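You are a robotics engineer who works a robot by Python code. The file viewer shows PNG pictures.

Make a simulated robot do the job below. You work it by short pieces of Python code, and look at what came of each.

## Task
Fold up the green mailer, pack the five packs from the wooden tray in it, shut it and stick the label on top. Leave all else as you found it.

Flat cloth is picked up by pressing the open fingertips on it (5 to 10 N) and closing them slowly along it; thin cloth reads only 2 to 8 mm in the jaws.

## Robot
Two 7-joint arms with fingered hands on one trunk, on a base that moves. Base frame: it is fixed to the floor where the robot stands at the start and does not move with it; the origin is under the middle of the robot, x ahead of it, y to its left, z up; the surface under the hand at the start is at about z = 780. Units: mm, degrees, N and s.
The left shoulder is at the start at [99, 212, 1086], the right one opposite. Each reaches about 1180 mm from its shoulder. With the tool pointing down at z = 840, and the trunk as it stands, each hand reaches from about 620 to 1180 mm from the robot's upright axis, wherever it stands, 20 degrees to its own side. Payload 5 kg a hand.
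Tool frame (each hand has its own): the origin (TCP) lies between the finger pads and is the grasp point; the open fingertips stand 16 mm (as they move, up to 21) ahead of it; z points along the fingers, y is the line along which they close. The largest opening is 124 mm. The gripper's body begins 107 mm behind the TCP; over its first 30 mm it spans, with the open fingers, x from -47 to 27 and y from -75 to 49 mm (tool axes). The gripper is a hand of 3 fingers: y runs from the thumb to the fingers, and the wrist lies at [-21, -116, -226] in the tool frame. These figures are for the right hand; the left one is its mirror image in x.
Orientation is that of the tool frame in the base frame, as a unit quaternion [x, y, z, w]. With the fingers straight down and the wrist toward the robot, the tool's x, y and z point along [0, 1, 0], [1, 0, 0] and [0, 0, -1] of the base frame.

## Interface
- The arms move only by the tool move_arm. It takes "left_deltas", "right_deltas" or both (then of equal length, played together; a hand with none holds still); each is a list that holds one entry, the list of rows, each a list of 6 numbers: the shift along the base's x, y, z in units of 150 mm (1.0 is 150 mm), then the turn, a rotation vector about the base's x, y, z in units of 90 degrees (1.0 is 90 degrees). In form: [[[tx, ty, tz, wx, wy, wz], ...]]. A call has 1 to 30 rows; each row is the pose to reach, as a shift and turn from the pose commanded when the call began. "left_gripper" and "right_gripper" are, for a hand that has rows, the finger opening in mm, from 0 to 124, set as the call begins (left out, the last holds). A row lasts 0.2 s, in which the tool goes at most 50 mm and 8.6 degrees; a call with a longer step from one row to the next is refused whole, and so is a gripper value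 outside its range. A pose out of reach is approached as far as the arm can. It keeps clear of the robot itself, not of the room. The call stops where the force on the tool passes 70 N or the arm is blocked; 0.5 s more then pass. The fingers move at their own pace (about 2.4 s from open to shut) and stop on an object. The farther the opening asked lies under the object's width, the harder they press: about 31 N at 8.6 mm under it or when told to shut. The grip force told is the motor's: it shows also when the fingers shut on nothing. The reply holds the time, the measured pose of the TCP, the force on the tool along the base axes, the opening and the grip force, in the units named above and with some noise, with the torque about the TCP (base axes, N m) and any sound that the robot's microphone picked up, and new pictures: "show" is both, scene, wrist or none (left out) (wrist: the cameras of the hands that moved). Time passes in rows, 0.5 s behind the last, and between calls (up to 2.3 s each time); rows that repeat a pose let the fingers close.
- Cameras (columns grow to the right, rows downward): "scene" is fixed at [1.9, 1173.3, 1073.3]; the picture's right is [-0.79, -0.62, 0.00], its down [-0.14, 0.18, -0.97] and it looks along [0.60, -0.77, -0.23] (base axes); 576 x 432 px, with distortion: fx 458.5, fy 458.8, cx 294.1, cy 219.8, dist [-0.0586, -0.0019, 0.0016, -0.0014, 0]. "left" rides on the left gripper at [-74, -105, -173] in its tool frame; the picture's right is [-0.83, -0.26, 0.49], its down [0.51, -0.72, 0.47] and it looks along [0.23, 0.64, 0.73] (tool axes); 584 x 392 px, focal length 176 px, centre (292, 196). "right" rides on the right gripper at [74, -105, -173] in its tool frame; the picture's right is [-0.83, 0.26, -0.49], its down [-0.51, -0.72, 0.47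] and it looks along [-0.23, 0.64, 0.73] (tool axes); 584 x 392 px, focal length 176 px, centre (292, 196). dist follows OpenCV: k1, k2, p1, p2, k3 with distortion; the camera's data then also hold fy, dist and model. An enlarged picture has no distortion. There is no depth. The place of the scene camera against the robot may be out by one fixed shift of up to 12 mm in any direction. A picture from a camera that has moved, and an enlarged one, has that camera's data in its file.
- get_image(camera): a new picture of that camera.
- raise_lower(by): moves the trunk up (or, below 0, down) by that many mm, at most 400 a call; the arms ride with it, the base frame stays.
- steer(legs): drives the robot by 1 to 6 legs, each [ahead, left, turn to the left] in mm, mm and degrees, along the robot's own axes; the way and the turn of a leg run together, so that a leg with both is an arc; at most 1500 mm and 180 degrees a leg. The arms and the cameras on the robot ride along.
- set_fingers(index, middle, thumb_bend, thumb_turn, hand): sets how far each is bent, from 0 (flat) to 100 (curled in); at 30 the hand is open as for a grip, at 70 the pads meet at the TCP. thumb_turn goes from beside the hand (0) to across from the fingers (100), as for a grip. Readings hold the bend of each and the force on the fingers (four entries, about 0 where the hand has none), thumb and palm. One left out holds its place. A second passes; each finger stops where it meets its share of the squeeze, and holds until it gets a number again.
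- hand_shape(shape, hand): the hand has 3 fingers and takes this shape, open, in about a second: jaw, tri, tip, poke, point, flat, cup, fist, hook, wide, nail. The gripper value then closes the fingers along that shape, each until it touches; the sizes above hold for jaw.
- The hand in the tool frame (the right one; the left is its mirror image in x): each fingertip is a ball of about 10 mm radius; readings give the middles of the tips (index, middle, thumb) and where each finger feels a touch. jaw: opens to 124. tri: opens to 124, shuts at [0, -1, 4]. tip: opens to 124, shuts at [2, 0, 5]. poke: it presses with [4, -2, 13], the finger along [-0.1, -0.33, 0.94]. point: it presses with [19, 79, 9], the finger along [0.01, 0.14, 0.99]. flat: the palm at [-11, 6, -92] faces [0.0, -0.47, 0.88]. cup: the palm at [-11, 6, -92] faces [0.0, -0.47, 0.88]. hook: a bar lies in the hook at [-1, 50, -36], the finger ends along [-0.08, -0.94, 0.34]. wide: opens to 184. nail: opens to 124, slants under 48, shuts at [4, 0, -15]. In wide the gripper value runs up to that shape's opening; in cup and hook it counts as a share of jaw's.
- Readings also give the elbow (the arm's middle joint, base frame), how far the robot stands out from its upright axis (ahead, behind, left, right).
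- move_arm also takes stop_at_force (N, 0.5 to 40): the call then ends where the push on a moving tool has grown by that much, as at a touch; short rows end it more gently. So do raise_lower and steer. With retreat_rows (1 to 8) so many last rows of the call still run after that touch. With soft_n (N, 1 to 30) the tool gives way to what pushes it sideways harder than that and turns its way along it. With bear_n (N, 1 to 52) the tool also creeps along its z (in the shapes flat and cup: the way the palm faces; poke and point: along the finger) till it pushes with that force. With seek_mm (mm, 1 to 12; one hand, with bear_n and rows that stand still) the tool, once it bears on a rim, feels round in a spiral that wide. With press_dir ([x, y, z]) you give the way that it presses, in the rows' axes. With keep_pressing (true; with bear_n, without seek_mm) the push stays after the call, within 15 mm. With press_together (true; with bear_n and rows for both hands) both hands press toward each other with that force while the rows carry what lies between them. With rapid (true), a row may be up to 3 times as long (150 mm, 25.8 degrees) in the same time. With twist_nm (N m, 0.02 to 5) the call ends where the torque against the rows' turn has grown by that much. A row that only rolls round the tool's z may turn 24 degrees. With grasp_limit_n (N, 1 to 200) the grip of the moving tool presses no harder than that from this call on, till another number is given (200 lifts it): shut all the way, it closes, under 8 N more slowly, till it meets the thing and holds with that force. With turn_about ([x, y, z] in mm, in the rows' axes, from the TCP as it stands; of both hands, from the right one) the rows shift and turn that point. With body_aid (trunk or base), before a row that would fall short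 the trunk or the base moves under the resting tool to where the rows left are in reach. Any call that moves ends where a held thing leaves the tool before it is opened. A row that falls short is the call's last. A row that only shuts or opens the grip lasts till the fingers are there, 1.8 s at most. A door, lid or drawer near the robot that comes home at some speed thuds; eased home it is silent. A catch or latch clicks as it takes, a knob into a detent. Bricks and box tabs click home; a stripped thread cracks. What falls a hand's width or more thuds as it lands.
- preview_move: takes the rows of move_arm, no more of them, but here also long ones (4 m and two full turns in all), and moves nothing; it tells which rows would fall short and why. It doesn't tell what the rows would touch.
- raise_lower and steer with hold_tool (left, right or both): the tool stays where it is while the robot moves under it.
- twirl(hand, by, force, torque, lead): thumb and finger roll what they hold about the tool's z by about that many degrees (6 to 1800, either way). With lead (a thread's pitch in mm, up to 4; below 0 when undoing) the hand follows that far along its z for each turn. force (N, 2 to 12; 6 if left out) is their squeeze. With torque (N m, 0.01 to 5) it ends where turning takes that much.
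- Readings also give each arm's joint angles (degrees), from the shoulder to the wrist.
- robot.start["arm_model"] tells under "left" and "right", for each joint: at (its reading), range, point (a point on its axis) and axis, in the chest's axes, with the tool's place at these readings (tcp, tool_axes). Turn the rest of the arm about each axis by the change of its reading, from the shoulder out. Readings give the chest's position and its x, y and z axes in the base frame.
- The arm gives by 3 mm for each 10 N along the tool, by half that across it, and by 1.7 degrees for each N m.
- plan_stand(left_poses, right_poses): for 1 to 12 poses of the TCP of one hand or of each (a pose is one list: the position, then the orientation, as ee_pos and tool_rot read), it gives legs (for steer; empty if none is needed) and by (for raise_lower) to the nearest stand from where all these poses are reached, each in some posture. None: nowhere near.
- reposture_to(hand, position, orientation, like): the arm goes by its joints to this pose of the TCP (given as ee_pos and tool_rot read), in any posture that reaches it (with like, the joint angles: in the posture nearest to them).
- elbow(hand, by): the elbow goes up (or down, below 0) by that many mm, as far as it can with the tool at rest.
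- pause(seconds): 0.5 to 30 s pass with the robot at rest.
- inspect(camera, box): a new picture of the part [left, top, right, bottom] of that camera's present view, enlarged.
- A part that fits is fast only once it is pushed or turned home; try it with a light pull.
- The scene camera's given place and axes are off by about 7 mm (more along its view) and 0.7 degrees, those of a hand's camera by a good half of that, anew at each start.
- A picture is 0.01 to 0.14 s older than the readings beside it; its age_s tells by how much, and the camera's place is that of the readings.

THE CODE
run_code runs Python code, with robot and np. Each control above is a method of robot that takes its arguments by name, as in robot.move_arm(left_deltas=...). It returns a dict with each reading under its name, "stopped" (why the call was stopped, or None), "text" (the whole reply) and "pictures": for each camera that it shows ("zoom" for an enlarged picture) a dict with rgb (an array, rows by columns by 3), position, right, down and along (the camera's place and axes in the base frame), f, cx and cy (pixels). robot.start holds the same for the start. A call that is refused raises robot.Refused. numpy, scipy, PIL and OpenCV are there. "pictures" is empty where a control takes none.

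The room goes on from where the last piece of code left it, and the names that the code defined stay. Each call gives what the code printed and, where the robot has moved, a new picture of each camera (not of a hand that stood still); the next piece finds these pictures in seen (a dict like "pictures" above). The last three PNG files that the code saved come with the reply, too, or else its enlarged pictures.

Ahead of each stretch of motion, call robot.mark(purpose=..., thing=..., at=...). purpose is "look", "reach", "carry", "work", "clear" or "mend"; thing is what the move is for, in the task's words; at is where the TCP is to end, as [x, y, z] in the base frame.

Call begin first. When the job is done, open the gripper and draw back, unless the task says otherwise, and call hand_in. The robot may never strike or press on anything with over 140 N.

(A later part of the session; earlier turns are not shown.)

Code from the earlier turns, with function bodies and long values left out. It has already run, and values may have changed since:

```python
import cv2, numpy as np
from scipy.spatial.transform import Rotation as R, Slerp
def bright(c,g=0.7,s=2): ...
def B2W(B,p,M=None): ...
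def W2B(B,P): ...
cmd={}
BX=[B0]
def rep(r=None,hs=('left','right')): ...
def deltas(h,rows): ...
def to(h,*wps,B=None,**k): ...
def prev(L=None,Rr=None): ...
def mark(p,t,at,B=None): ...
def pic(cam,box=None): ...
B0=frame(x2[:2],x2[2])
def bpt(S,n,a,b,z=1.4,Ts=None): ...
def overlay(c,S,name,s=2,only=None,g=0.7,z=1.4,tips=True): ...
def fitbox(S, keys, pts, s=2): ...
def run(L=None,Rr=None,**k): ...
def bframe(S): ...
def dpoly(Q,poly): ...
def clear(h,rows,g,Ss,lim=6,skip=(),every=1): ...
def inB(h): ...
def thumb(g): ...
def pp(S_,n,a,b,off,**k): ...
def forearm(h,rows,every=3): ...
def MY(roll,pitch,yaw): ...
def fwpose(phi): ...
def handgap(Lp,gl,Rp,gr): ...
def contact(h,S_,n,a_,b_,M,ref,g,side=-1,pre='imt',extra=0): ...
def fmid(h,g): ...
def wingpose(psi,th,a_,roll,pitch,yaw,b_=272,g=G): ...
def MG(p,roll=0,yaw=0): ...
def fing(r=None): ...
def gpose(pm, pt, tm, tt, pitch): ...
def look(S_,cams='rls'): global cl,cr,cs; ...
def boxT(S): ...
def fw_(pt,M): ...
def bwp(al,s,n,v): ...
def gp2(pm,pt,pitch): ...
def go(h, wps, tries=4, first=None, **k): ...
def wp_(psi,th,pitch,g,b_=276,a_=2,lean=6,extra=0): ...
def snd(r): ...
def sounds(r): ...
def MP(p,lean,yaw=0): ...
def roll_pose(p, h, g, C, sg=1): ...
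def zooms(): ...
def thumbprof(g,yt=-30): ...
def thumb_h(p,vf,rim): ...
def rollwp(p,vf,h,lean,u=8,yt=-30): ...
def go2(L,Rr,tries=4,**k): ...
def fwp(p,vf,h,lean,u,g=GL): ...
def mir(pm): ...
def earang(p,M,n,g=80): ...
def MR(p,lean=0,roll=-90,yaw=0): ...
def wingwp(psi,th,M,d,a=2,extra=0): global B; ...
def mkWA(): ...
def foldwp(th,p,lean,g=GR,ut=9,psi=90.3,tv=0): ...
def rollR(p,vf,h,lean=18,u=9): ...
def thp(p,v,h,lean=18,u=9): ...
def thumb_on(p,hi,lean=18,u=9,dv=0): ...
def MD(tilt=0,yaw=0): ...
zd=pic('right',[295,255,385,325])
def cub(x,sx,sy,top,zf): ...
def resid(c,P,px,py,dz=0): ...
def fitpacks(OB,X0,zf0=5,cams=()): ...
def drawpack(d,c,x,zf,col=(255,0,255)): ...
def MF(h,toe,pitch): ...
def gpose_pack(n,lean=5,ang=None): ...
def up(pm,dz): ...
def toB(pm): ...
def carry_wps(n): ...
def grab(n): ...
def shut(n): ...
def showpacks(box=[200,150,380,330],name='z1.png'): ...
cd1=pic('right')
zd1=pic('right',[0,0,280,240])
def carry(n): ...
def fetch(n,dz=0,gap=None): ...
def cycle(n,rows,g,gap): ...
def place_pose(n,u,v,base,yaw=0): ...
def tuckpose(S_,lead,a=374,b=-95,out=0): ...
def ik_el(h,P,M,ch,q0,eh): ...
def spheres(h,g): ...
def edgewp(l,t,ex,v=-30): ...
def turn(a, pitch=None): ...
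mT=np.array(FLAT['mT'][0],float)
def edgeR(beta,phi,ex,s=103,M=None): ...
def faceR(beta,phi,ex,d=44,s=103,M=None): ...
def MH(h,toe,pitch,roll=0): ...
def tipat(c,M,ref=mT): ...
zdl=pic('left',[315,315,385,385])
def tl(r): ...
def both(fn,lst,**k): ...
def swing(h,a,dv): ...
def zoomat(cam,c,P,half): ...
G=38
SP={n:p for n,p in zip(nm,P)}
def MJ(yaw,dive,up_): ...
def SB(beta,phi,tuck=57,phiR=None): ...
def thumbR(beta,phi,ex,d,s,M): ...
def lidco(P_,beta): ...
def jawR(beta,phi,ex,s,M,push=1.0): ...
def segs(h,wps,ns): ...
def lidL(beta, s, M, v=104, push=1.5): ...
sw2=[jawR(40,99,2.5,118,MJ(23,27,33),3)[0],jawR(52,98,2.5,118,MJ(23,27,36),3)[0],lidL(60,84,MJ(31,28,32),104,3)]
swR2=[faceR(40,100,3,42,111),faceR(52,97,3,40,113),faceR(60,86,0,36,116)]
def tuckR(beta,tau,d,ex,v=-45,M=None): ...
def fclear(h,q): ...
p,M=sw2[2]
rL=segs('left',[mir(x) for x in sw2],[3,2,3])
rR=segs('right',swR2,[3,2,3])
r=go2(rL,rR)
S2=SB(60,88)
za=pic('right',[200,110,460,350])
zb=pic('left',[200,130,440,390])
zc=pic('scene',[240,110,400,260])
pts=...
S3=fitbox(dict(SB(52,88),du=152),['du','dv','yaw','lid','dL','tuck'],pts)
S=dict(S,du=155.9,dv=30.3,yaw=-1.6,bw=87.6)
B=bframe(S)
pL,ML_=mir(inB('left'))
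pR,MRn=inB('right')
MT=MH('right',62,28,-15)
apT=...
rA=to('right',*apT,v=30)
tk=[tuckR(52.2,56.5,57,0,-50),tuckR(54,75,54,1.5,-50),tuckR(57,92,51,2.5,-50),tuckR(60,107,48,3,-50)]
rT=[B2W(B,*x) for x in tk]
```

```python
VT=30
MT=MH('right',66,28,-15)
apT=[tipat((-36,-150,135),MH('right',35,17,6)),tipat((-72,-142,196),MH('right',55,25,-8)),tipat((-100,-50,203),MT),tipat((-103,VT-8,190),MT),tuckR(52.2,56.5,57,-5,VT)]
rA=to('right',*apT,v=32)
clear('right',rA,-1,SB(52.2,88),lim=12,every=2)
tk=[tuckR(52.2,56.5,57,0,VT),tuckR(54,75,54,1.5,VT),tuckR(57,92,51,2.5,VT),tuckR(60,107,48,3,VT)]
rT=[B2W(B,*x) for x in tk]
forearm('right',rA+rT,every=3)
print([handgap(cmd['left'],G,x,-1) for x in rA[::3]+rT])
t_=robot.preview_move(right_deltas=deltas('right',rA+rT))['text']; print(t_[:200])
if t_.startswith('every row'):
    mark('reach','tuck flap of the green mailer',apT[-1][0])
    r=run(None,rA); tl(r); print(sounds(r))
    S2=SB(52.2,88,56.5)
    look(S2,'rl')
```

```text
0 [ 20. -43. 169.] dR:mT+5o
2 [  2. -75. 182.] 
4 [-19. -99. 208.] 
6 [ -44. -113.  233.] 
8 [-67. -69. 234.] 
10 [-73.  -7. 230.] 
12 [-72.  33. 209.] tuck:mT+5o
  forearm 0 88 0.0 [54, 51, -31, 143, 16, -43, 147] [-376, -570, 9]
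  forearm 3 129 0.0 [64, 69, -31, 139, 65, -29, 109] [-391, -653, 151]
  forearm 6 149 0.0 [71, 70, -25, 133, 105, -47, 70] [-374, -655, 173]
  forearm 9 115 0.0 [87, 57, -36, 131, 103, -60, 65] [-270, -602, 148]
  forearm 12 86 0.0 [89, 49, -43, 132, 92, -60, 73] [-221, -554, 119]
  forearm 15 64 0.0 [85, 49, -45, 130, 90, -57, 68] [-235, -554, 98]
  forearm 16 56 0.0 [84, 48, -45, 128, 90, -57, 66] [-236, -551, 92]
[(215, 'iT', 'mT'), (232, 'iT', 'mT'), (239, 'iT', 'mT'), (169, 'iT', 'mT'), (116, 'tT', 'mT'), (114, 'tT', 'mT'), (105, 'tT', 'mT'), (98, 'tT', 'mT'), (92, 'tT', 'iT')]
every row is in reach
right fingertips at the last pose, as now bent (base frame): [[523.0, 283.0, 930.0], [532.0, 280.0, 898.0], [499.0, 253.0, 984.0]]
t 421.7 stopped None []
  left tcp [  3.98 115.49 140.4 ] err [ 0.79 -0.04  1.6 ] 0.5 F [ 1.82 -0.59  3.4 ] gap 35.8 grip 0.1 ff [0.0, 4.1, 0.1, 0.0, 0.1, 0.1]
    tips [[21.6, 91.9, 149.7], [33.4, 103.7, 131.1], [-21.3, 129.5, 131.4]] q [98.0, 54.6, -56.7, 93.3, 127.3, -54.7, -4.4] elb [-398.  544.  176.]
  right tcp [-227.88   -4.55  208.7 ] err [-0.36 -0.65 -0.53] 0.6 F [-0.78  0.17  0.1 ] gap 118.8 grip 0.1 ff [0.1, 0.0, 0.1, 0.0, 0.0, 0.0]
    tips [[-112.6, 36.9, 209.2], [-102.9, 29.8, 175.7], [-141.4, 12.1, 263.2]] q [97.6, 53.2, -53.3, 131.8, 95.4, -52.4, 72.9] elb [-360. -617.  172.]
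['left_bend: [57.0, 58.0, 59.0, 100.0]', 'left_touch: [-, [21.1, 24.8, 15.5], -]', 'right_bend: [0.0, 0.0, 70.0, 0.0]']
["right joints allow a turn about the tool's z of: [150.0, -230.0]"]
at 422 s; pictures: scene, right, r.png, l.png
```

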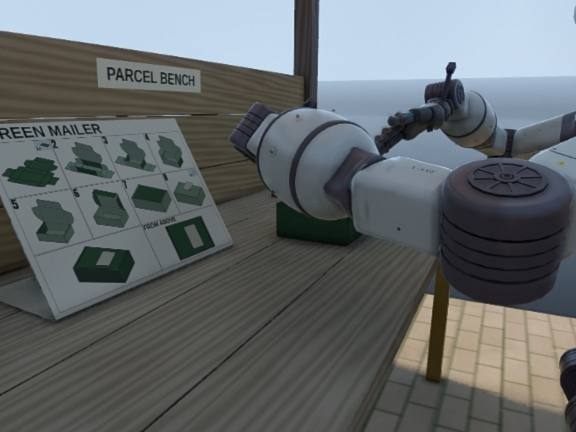

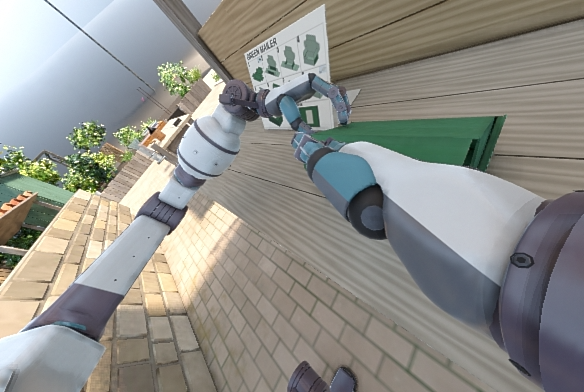

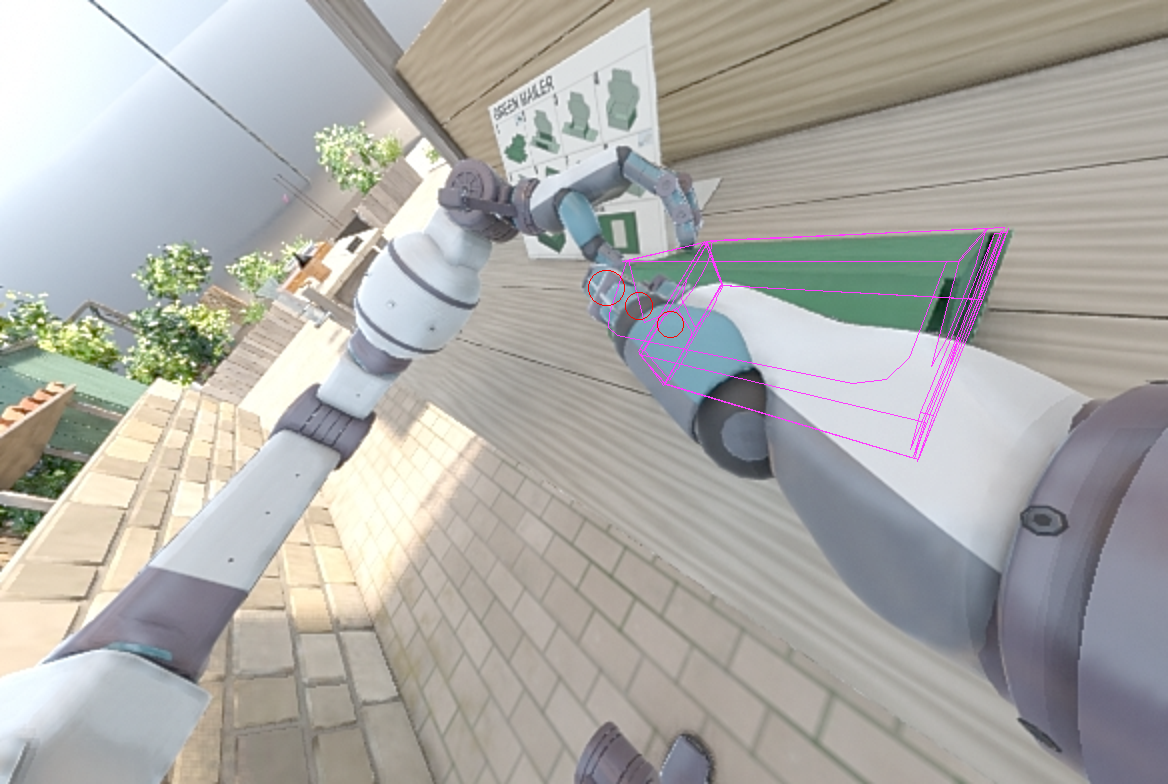

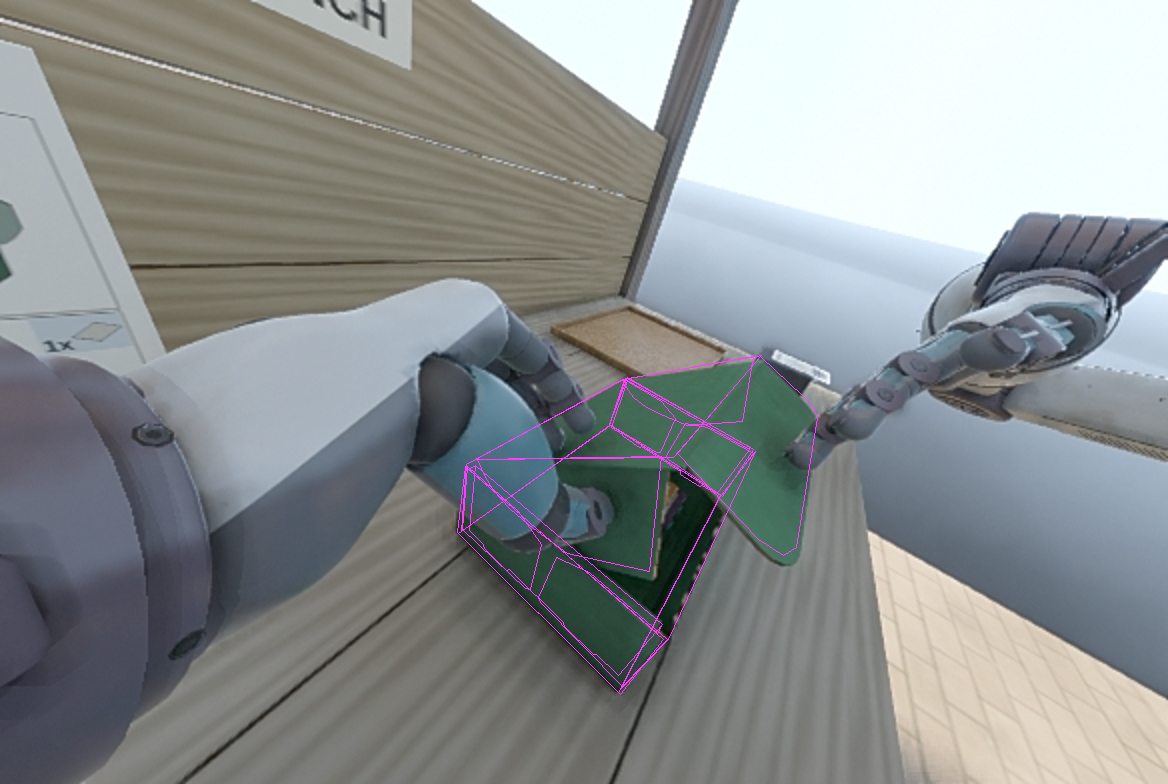

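```python
print(np.degrees(R.from_matrix(ML_@MJ(34,28,32).T).as_rotvec()).round(1))
LP={}
for b,u_ in ((55,32),(57.5,31),(60,30),(64,27),(68,23),(78,13),(90,2)):
    p,M=lidL(b,73,MJ(35,28,u_),103.5,3.5);LP[b]=mir((p,M))
    print(b,p.round(),'th',lidco(p+M@SP['tT'],b),(p+M@SP['tT']).round(),'i',lidco(p+M@SP['iT'],b),'wrist',(p+M@[-21,-116,-226]).round())
clear('left',[B2W(B,*x) for x in LP.values()],G,[SB(b,88,100) for b in LP],lim=12)
forearm('left',[B2W(B,*x) for x in LP.values()],every=2)
tk=[tuckR(54.5,56.5,57,0,VT),tuckR(55.5,75,54,1.5,VT),tuckR(57.5,92,51,2.5,VT),tuckR(60,107,48,3,VT)]
for b,t in ((60,107),(64,107),(68,106)): print(b,t,W2B(B,bpt(SB(b,88,t),'tuck',399.5,0,0.)).round(1))
print(W2B(B,bpt(S,'fw',-162,0,2.8)).round(1))
tk2=[tuckR(64,107,46,3,VT),tuckR(68,106,41,3,VT)]
for x in tk+tk2: print((x[0]+x[1]@mT).round(1))
clear('right',[B2W(B,*x) for x in tk+tk2],-1,[SB(b,88,t) for b,t in ((54.5,56.5),(55.5,75),(57.5,92),(60,107),(64,107),(68,106))],lim=14)
```

```text
[-1.   0.9  4.1]
55 [   2. -114.  138.] th [ 119.1 -125.7   24.5] [ -24. -126.  129.] i [ 92.8 -92.1 -14.9] wrist [ -22. -346.  240.]
57.5 [  -0. -114.  136.] th [ 120.9 -125.7   21.6] [ -26. -126.  128.] i [ 92.3 -92.1 -16.1] wrist [ -22. -346.  239.]
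60 [  -2. -114.  134.] th [ 122.6 -125.7   18.6] [ -28. -126.  126.] i [ 91.7 -92.1 -17.3] wrist [ -22. -346.  237.]
64 [  -4. -114.  131.] th [ 125.2 -125.7   12.4] [ -30. -126.  125.] i [ 90.2 -92.1 -19.5] wrist [ -19. -346.  235.]
68 [  -6. -114.  128.] th [ 127.4 -125.7    4.9] [ -32. -126.  124.] i [ 88.2 -92.1 -21.7] wrist [ -13. -346.  234.]
78 [  -8. -114.  121.] th [ 128.  -125.7  -14.4] [ -35. -126.  122.] i [ 82.1 -92.1 -26. ] wrist [   3. -346.  226.]
90 [  -7. -114.  111.] th [ 120.6 -125.7  -35.2] [ -34. -126.  116.] i [ 73.8 -92.1 -28. ] wrist [  24. -346.  212.]
0 [161. 144. 138.] lid:mT-3o dL:tT-3o
1 [159. 144. 136.] lid:mT-3o dL:tT-3o
2 [157. 144. 134.] lid:mT-3o dL:tT-3o
3 [155. 144. 131.] lid:mT-3o dL:tT-3o
4 [153. 144. 128.] lid:mT-3o dL:tT-2o
5 [151. 144. 121.] lid:mT-3o dL:mT+4i
6 [152. 144. 111.] bw:mP+12i beL:mP+4i lid:mD-6o dL:mPD5-1i oL:mP+2i sL:mP+0o iL:mP+0i
  forearm 0 125 0.0 [97, 56, -57, 96, 126, -50, -1] [-238, 593, 178]
  forearm 2 123 0.0 [97, 56, -58, 96, 126, -51, 0] [-238, 593, 178]
  forearm 4 123 0.0 [99, 56, -59, 94, 127, -54, 5] [-232, 590, 181]
  forearm 6 111 0.0 [101, 52, -64, 87, 131, -64, 18] [-207, 571, 183]
60 107 [-73.6  -0.   91.8]
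64 107 [-74.   -0.   80.6]
68 106 [-75.   -0.   69.5]
[-86.1  -0.   79.7]
[-104.6   30.   165.7]
[-96.5  30.  145.5]
[-85.7  30.  128.9]
[-74.9  30.  117.3]
[-76.8  30.  107.8]
[-78.6  30.  101.5]
0 [-74.  33. 197.] tuck:mT+0o
1 [-65.  33. 177.] tuck:mT-2o
2 [-55.  32. 160.] tuck:mT-3o
3 [-44.  32. 148.] tuck:mT-3o
4 [-46.  32. 139.] tuck:mT-3o
5 [-48.  32. 133.] fw:mT+12i lid:iT+10i tuck:mT-3o
at 422 s; pictures: none, as the robot has not moved
```

```python
LP={}
for b,dv_,u_ in ((55,28,32),(56,28,32),(58,28,32),(61,28,31),(65,29,30),(69,30,28),(79,32,23),(90,34,18)):
    p,M=lidL(b,73,MJ(38,dv_,u_),103.5,3.5);LP[b]=mir((p,M))
clear('left',[B2W(B,*x) for x in LP.values()],G,[SB(b,88,100) for b in LP],lim=10)
tk=[tuckR(54.5,56.5,57,0,VT),tuckR(56,75,54,1.5,VT),tuckR(58,92,51,2.5,VT),tuckR(61,107,48,3,VT)]
rR=segs('right',tk,[1,2,2,2]); rL=segs('left',[LP[55],LP[56],LP[58],LP[61]],[1,2,2,2])
mark('work','tuck flap of the green mailer',tk[-1][0])
r=go2(rL,rR); tl(r); print(sounds(r))
S2=SB(61,88,107)
zb=pic('left',[220,150,440,390]); overlay(zb,S2,'b.png')
za=pic('right',[270,70,540,250]); overlay(za,S2,'a.png')
zc=pic('scene',[260,130,420,260]); overlay(zc,S2,'c.png')
```

```text
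0 [161. 145. 139.] lid:mT-3o dL:tT-1o
1 [161. 145. 138.] lid:mT-3o dL:tT-1o
2 [159. 145. 136.] lid:mT-3o dL:tT-1o
3 [157. 145. 133.] lid:mT-3o dL:tT-1o
4 [154. 145. 129.] lid:mT-3o dL:tT-1o
5 [152. 144. 126.] lid:mT-3o dL:tT-1o
6 [148. 144. 117.] lid:mT-3o dL:tT+2o
7 [147. 143. 106.] lid:mT-4o dL:mT+4i sL:mT+8o iL:mT+8o
t 423.6 stopped None []
  left tcp [ -0.82 115.99 133.3 ] err [1.49 1.21 0.29] 0.5 F [1.29 1.26 1.6 ] gap 36.6 grip 0.1 ff [0.0, 1.7, 0.1, 0.0, 0.1, 0.1]
    tips [[17.5, 92.6, 141.6], [29.9, 105.9, 123.7], [-26.7, 129.7, 125.4]] q [98.2, 55.4, -57.6, 94.5, 125.9, -54.2, -1.3] elb [-403.  544.  177.]
  right tcp [-202.57   -3.24  146.6 ] err [-2.16  0.65  0.97] 0.5 F [-3.18 -0.56  1.4 ] gap 118.8 grip 0.0 ff [0.0, 3.5, 0.0, 0.0, 0.0, 0.0]
    tips [[-87.4, 38.5, 147.6], [-80.0, 32.9, 113.6], [-116.3, 13.5, 201.4]] q [92.6, 52.7, -56.2, 127.9, 93.4, -49.2, 65.6] elb [-369. -616.  144.]
['left_bend: [57.0, 58.0, 59.0, 100.0]', 'left_touch: [-, [21.7, 25.4, 14.4], -]', 'right_bend: [0.0, 1.0, 70.0, 0.0]', 'right_touch: [-, [-21.0, 139.8, -22.7], -]']
["left joints allow a turn about the tool's z of: [100.0, -190.0]", "right joints allow a turn about the tool's z of: [150.0, -220.0]"]
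at 424 s; pictures: scene, right, left, b.png, a.png, c.png
```

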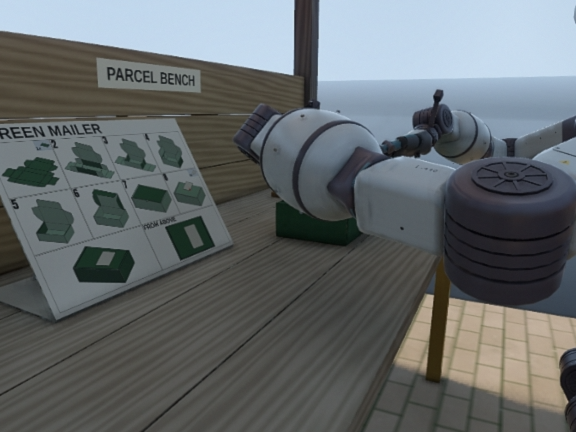

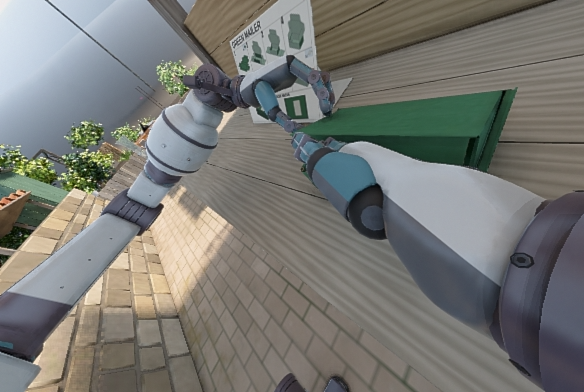

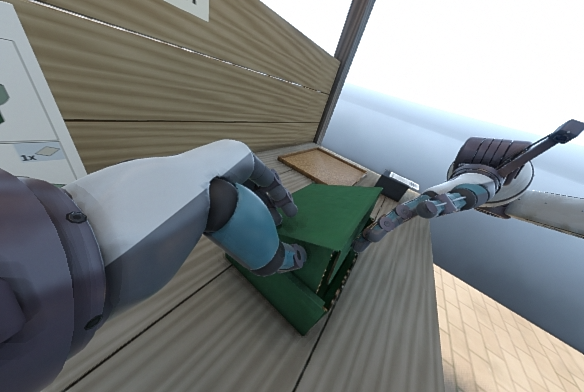

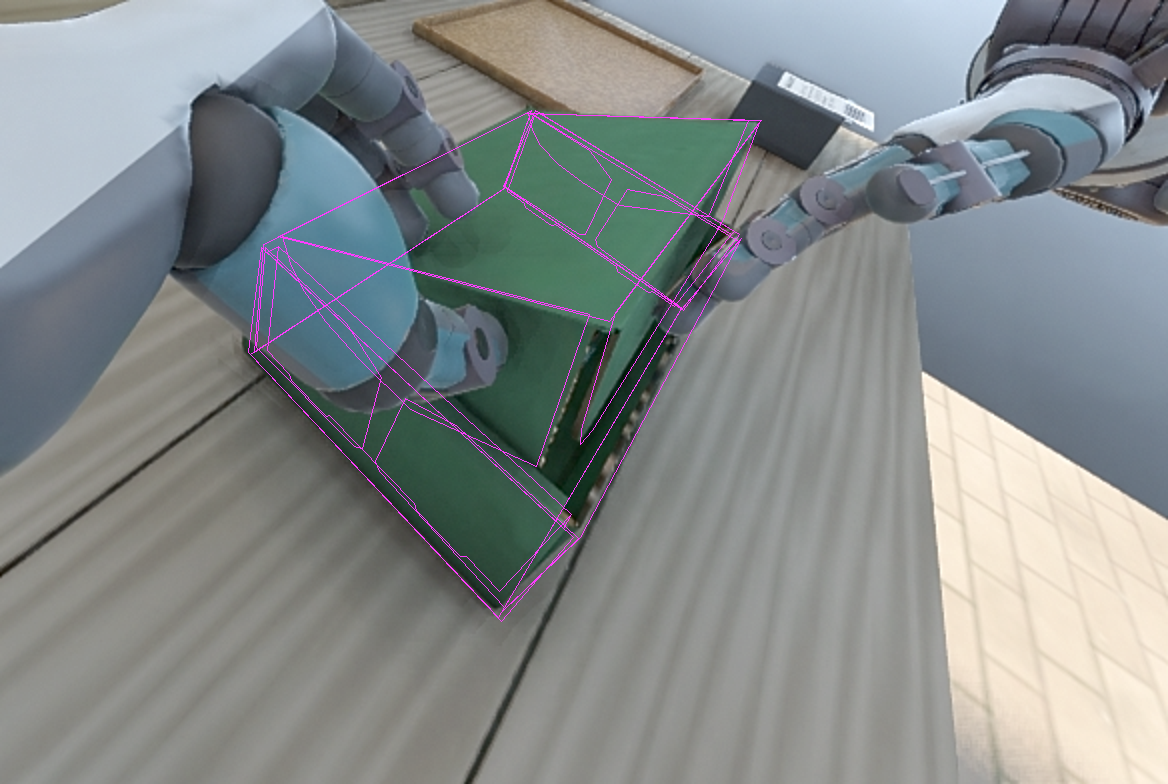

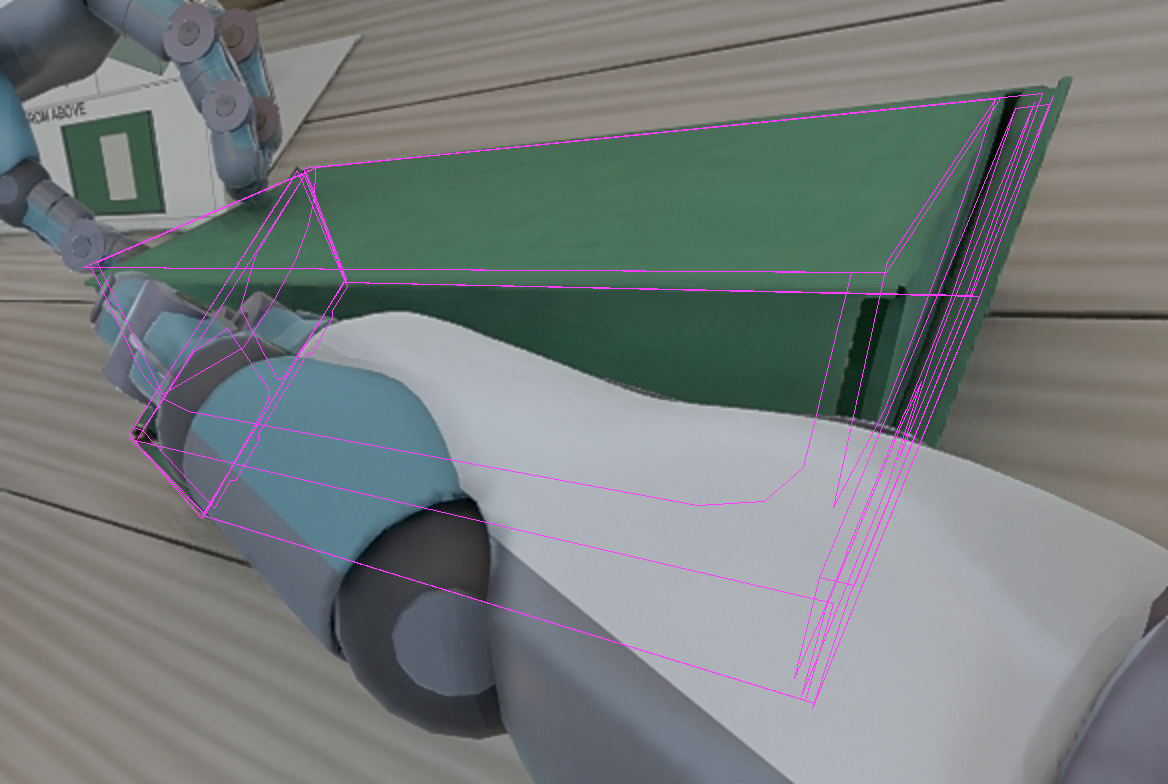

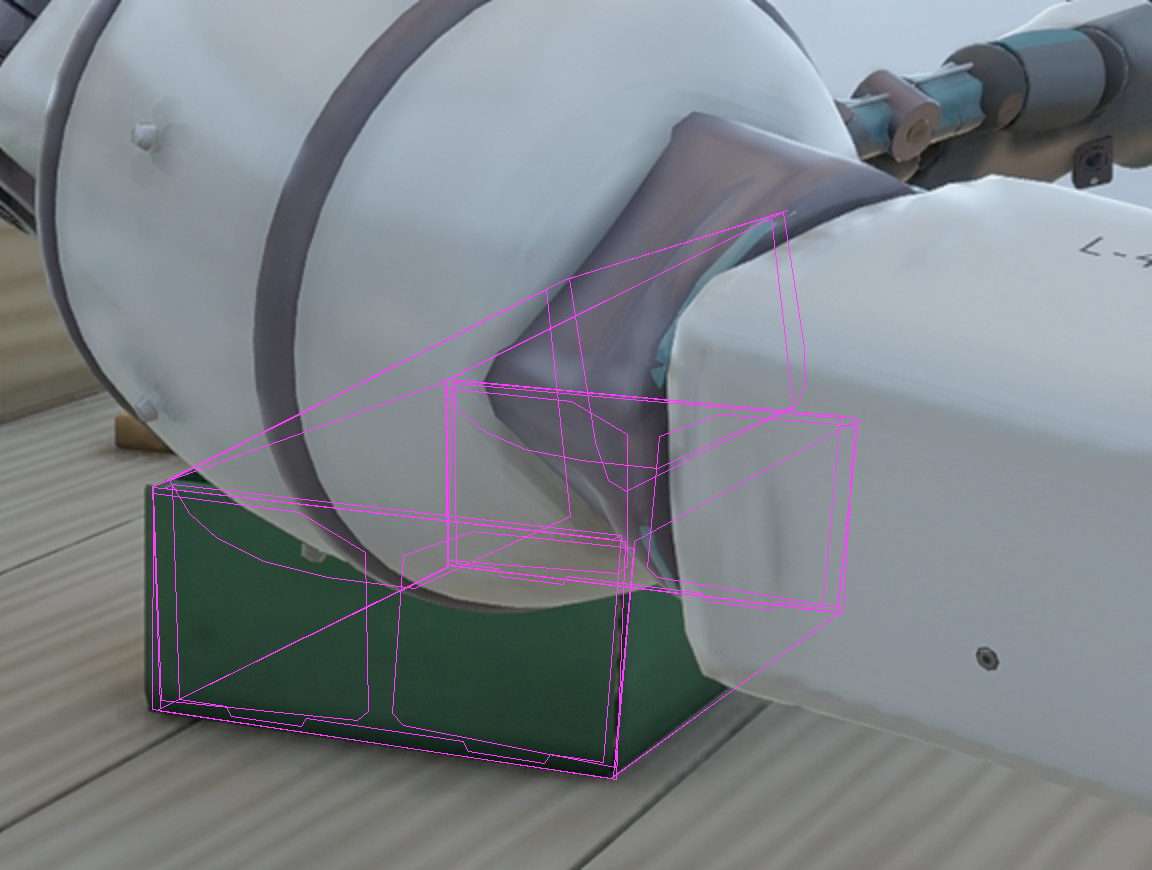

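```python
cl=pic('left'); cr=pic('right'); cs=pic('scene')
z1=zoomat('left',cl,B2W(B,[-76,50,100]),52); bright(z1,0.5,2).save('a.png')
z2=zoomat('left',cl,B2W(B,[-76,-60,100]),26); bright(z2,0.5,2).save('b.png')
```

```text
at 424 s; pictures: a.png, b.png
```

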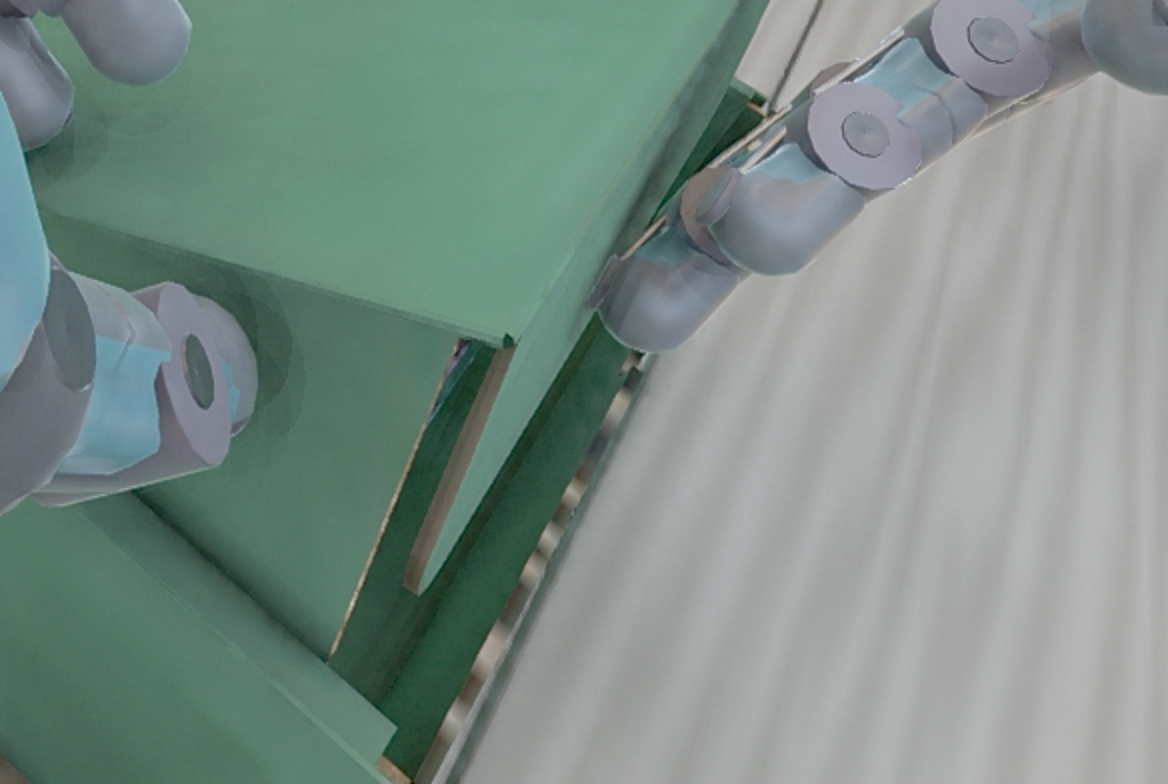

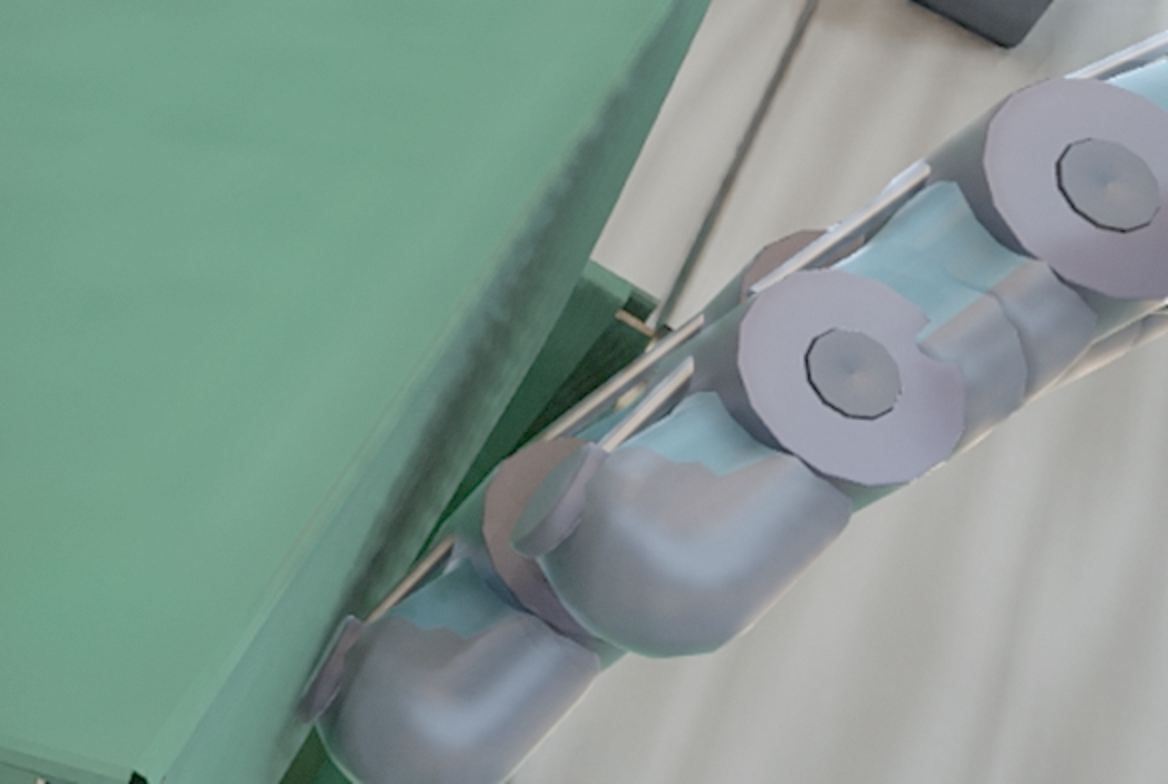

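```python
S=dict(S,du=158.3,dv=30.0); B=bframe(S); BX[0]=B
pL,ML_=mir(inB('left')); print(lidco(pL+ML_@SP['mT'],63))
LP={}
for b,dv_,u_ in ((66,29,30),(71,30,28),(80,32,23),(89,34,18)):
    p,M=lidL(b,75,MJ(39,dv_,u_),104,3.0);LP[b]=mir((p,M))
tk2=[tuckR(66,104,43,3,VT),tuckR(71,102,34,3,VT),tipat((-102,VT-5,110),MT),tipat((-108,VT-20,128),MT)]
for x in tk2: print((x[0]+x[1]@mT).round(1))
rR=segs('right',tk2,[1,2,2,2]); rL=segs('left',list(LP.values()),[1,2,2,2])
mark('work','lid of the green mailer',LP[89][0])
r=go2(rL,rR); tl(r); print(sounds(r))
S2=SB(89,89,90)
zb=pic('left',[200,130,440,390]); overlay(zb,S2,'b.png')
za=pic('right',[270,70,540,250]); overlay(za,S2,'a.png')
zc=pic('scene',[260,130,420,260]); overlay(zc,S2,'c.png')
```

```text
[  74.8 -103.7   -7.9]
[-79.5  30.  105.9]
[-81.5  30.  100.6]
[-102.   25.  110.]
[-108.   10.  128.]
t 425.7 stopped None []
  left tcp [-13.67 113.72 109.6 ] err [0.25 0.8  1.6 ] 0.4 F [ 2.31 -0.69  3.7 ] gap 35.8 grip 0.0 ff [0.0, 3.9, 0.0, 0.0, 0.0, 0.0]
    tips [[6.5, 90.4, 110.9], [11.4, 105.4, 92.5], [-40.8, 127.1, 109.5]] q [102.1, 54.1, -62.8, 92.7, 122.1, -60.6, 12.1] elb [-388.  539.  189.]
  right tcp [-234.01  -24.38  159.8 ] err [-1.13 -0.49  0.59] 0.4 F [ 0.79 -1.09  0.6 ] gap 118.8 grip 0.1 ff [0.1, 0.0, 0.0, 0.1, 0.1, 0.0]
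    tips [[-118.7, 17.0, 160.5], [-108.8, 10.6, 128.1], [-147.6, -7.9, 214.4]] q [91.7, 56.8, -54.0, 132.5, 94.7, -49.0, 67.2] elb [-396. -636.  154.]
['left_bend: [57.0, 59.0, 59.0, 100.0]', 'left_touch: [-, [21.5, 22.8, 15.1], -]', 'right_bend: [0.0, 0.0, 70.0, 0.0]']
["left joints allow a turn about the tool's z of: [100.0, -160.0]", "right joints allow a turn about the tool's z of: [150.0, -230.0]"]
at 426 s; pictures: scene, right, left, b.png, a.png, c.png
```

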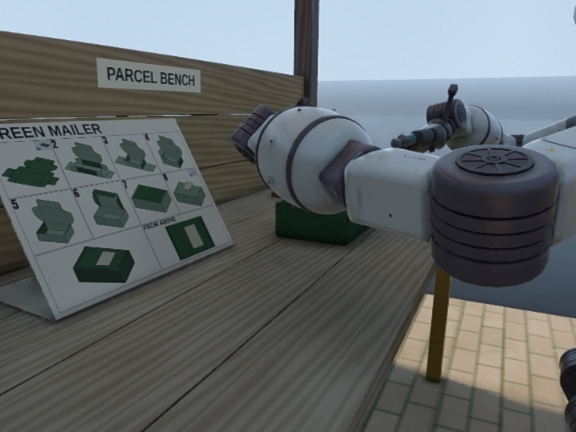

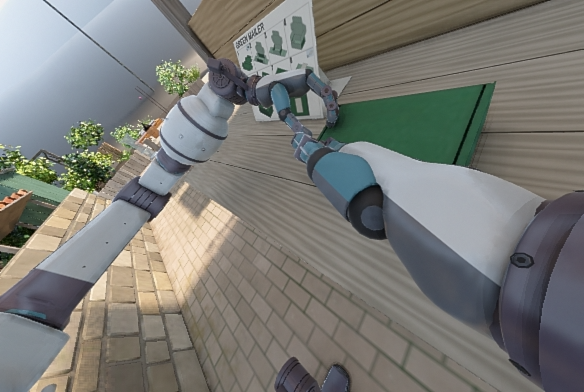

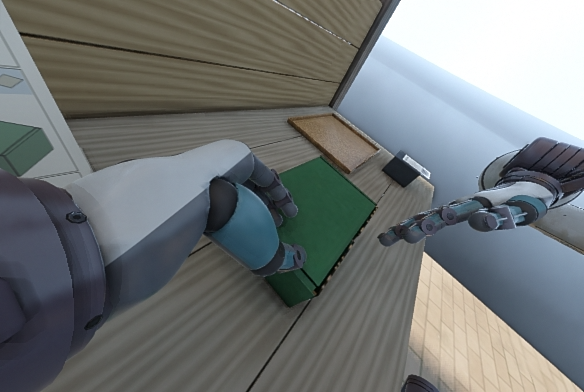

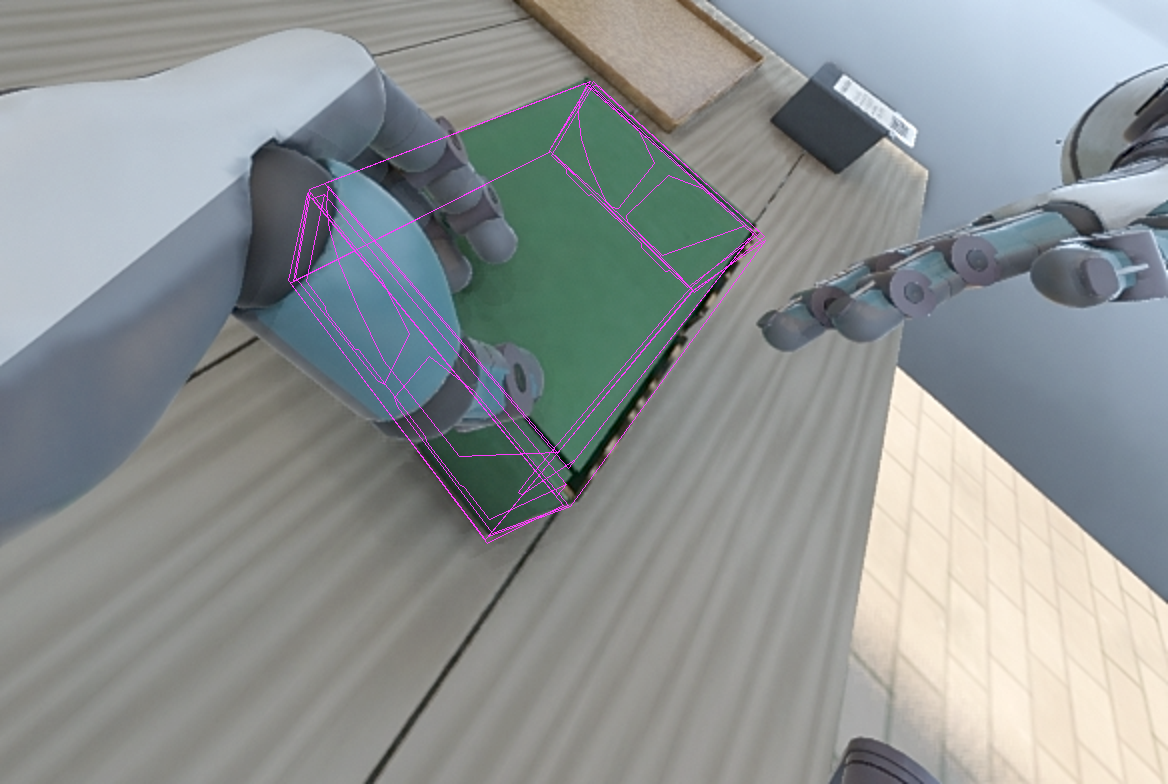

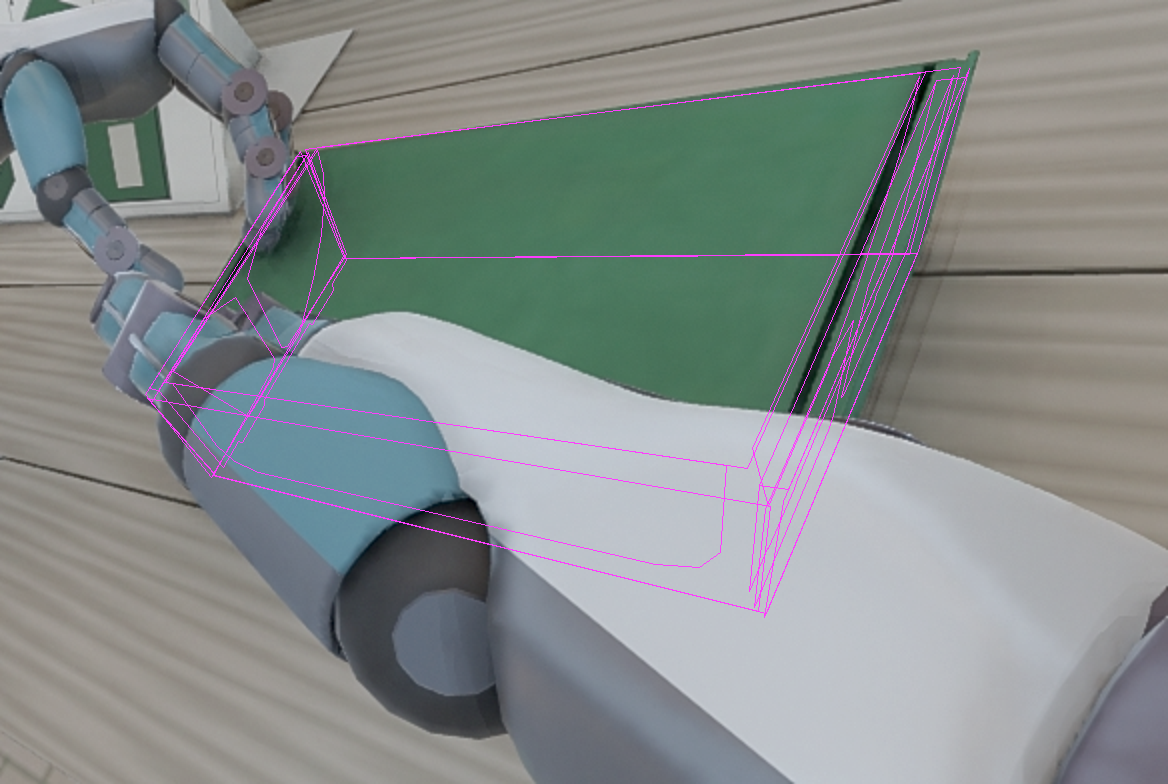

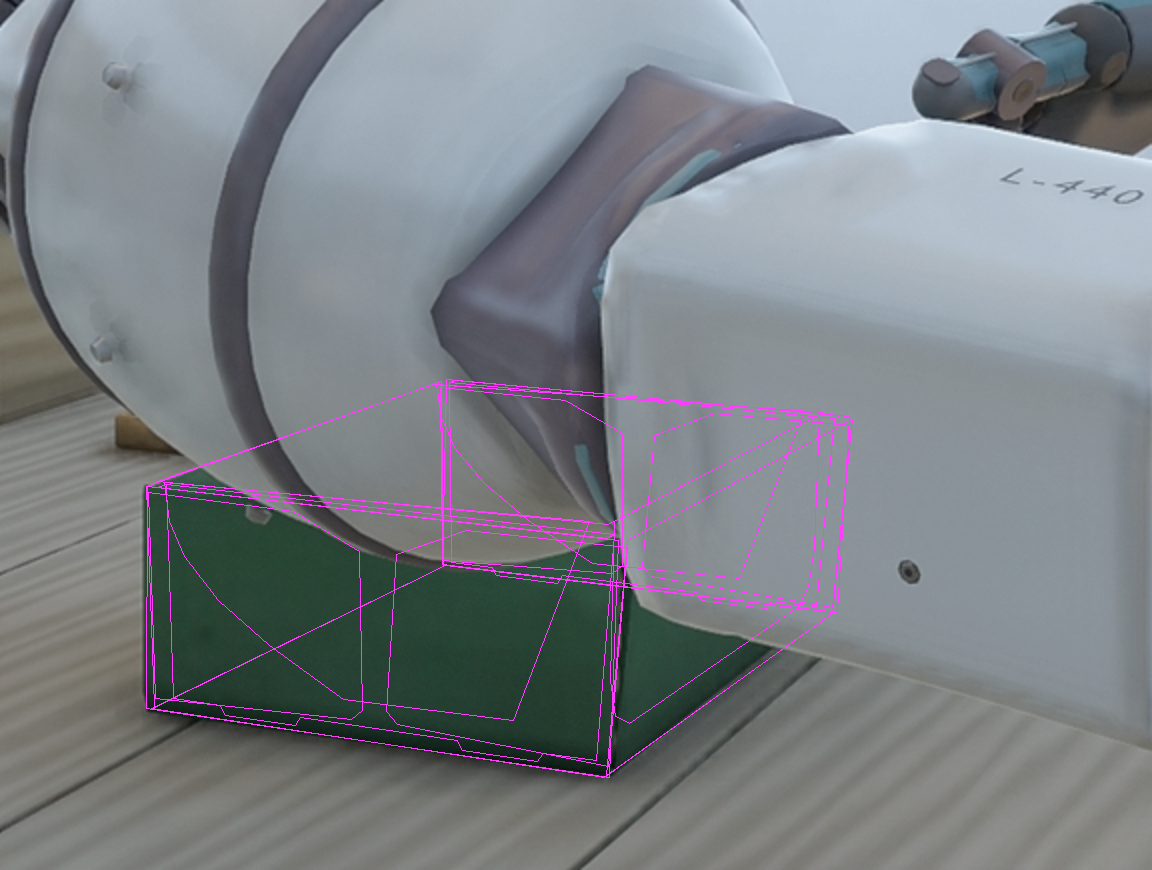

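```python
pc,Mc=inB('left'); tgt=(pc+[0,0,-7],Mc)
mark('work','lid of the green mailer',tgt[0])
r=run(to('left',tgt,n=3),None,quiet=True); rep(r,('left',)); tl(r); print(sounds(r))
cl=pic('left')
z1=zoomat('left',cl,B2W(B,[-80,20,80]),58); bright(z1,0.5,2).save('a.png')
zl2=zoomat('left',cl,B2W(B0,[45,-487,60]),24); bright(zl2,0.8,2).save('b.png')
```

```text
t 426.8 stopped None []
  left tcp [-14.77 113.34 105.3 ] err [-0.86  0.42  4.3 ] 0.7 F [ 0.08 -0.12 11.1 ] gap 35.5 grip 0.0 ff [0.0, 10.5, 0.1, 0.0, 0.0, 0.0]
    tips [[5.4, 90.0, 106.8], [10.0, 104.7, 89.1], [-41.9, 126.7, 105.1]] q [101.6, 54.1, -62.7, 92.5, 122.1, -60.4, 11.5] elb [-388.  537.  185.]
['left_bend: [57.0, 59.0, 59.0, 100.0]', 'left_touch: [-, [21.3, 22.6, 15.0], -]', 'right_bend: [0.0, 0.0, 70.0, 0.0]']
["left joints allow a turn about the tool's z of: [100.0, -160.0]"]
at 427 s; pictures: scene, left, a.png, b.png
```

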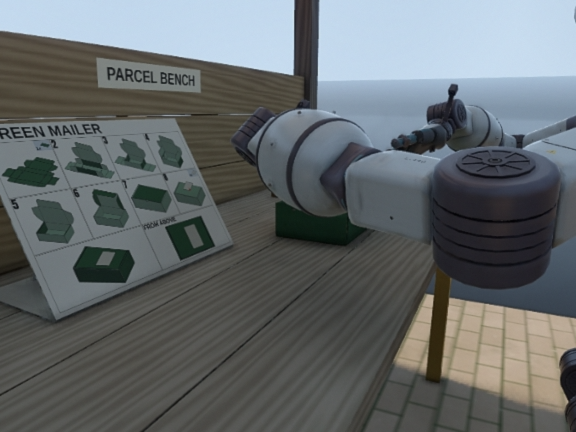

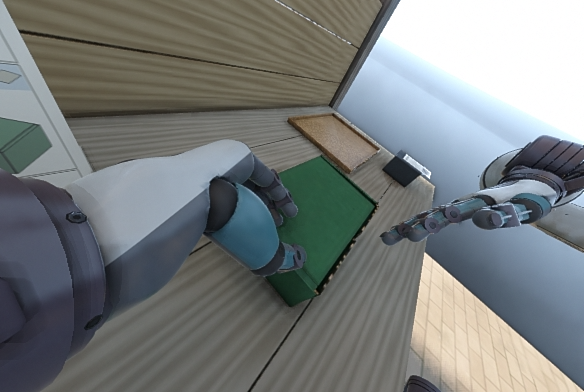

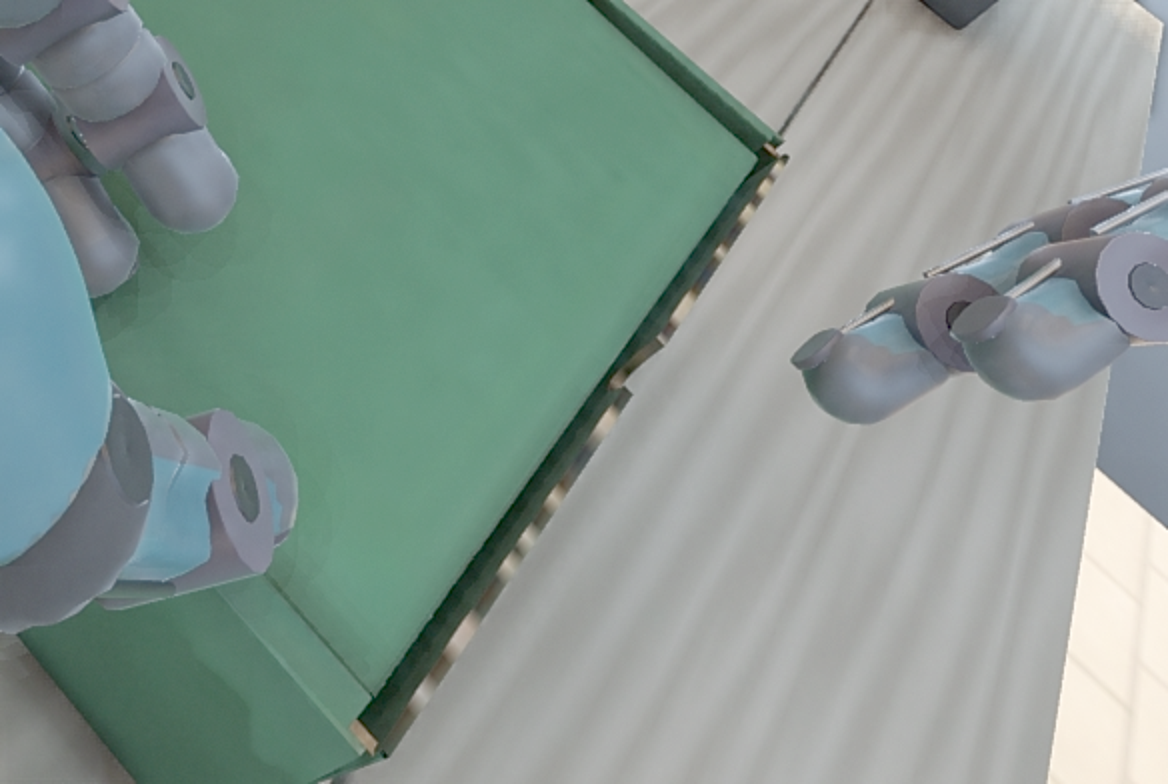

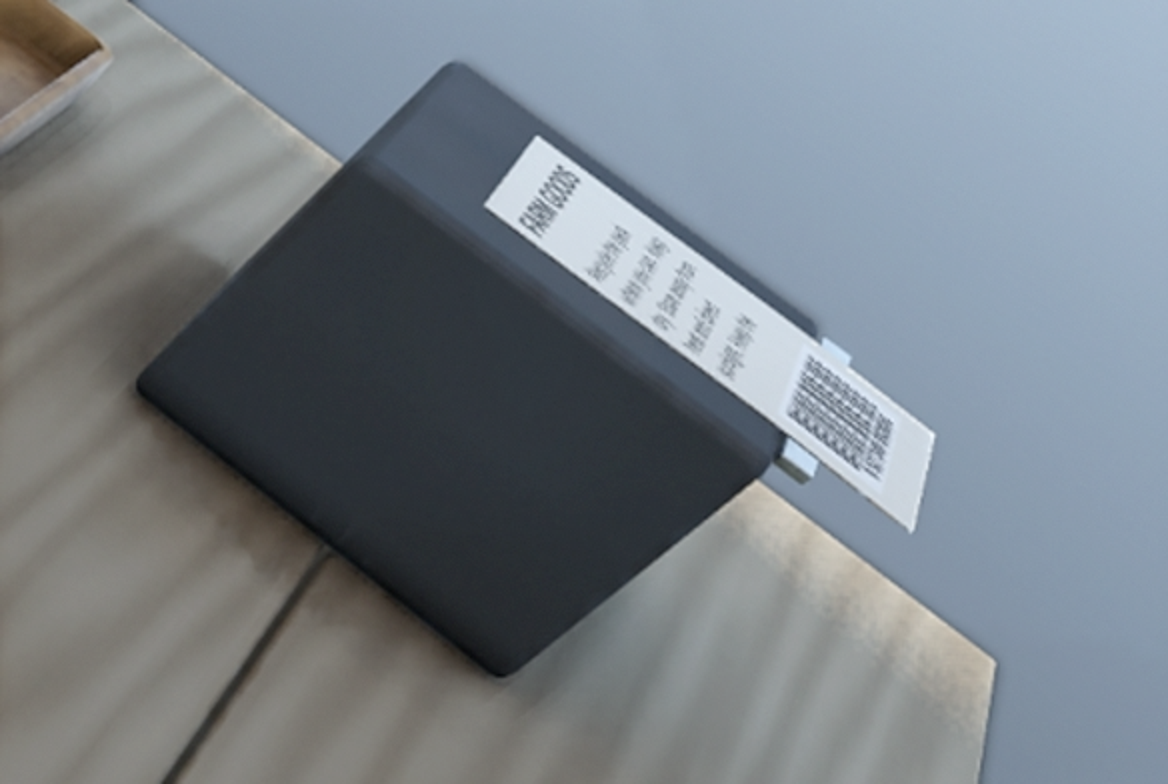

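```python
for n,c in (('zd',zd),('cd1',cd1),('zd1',zd1),('zl2',zl2),('zdl',zdl)): print(n,W2B(B0,c['position']).round(),round(c['f']))
bright(zd,0.8,2).save('a.png'); bright(zd1,0.8,2).save('b.png'); bright(zdl,0.8,2).save('c.png')
```

```text
zd [-181. -161.  307.] 985
cd1 [ 141. -647.  182.] 176
zd1 [ 141. -647.  182.] 287
zl2 [123. 271. 277.] 1437
zdl [141. 345. 433.] 985
at 427 s; pictures: a.png, b.png, c.png
```

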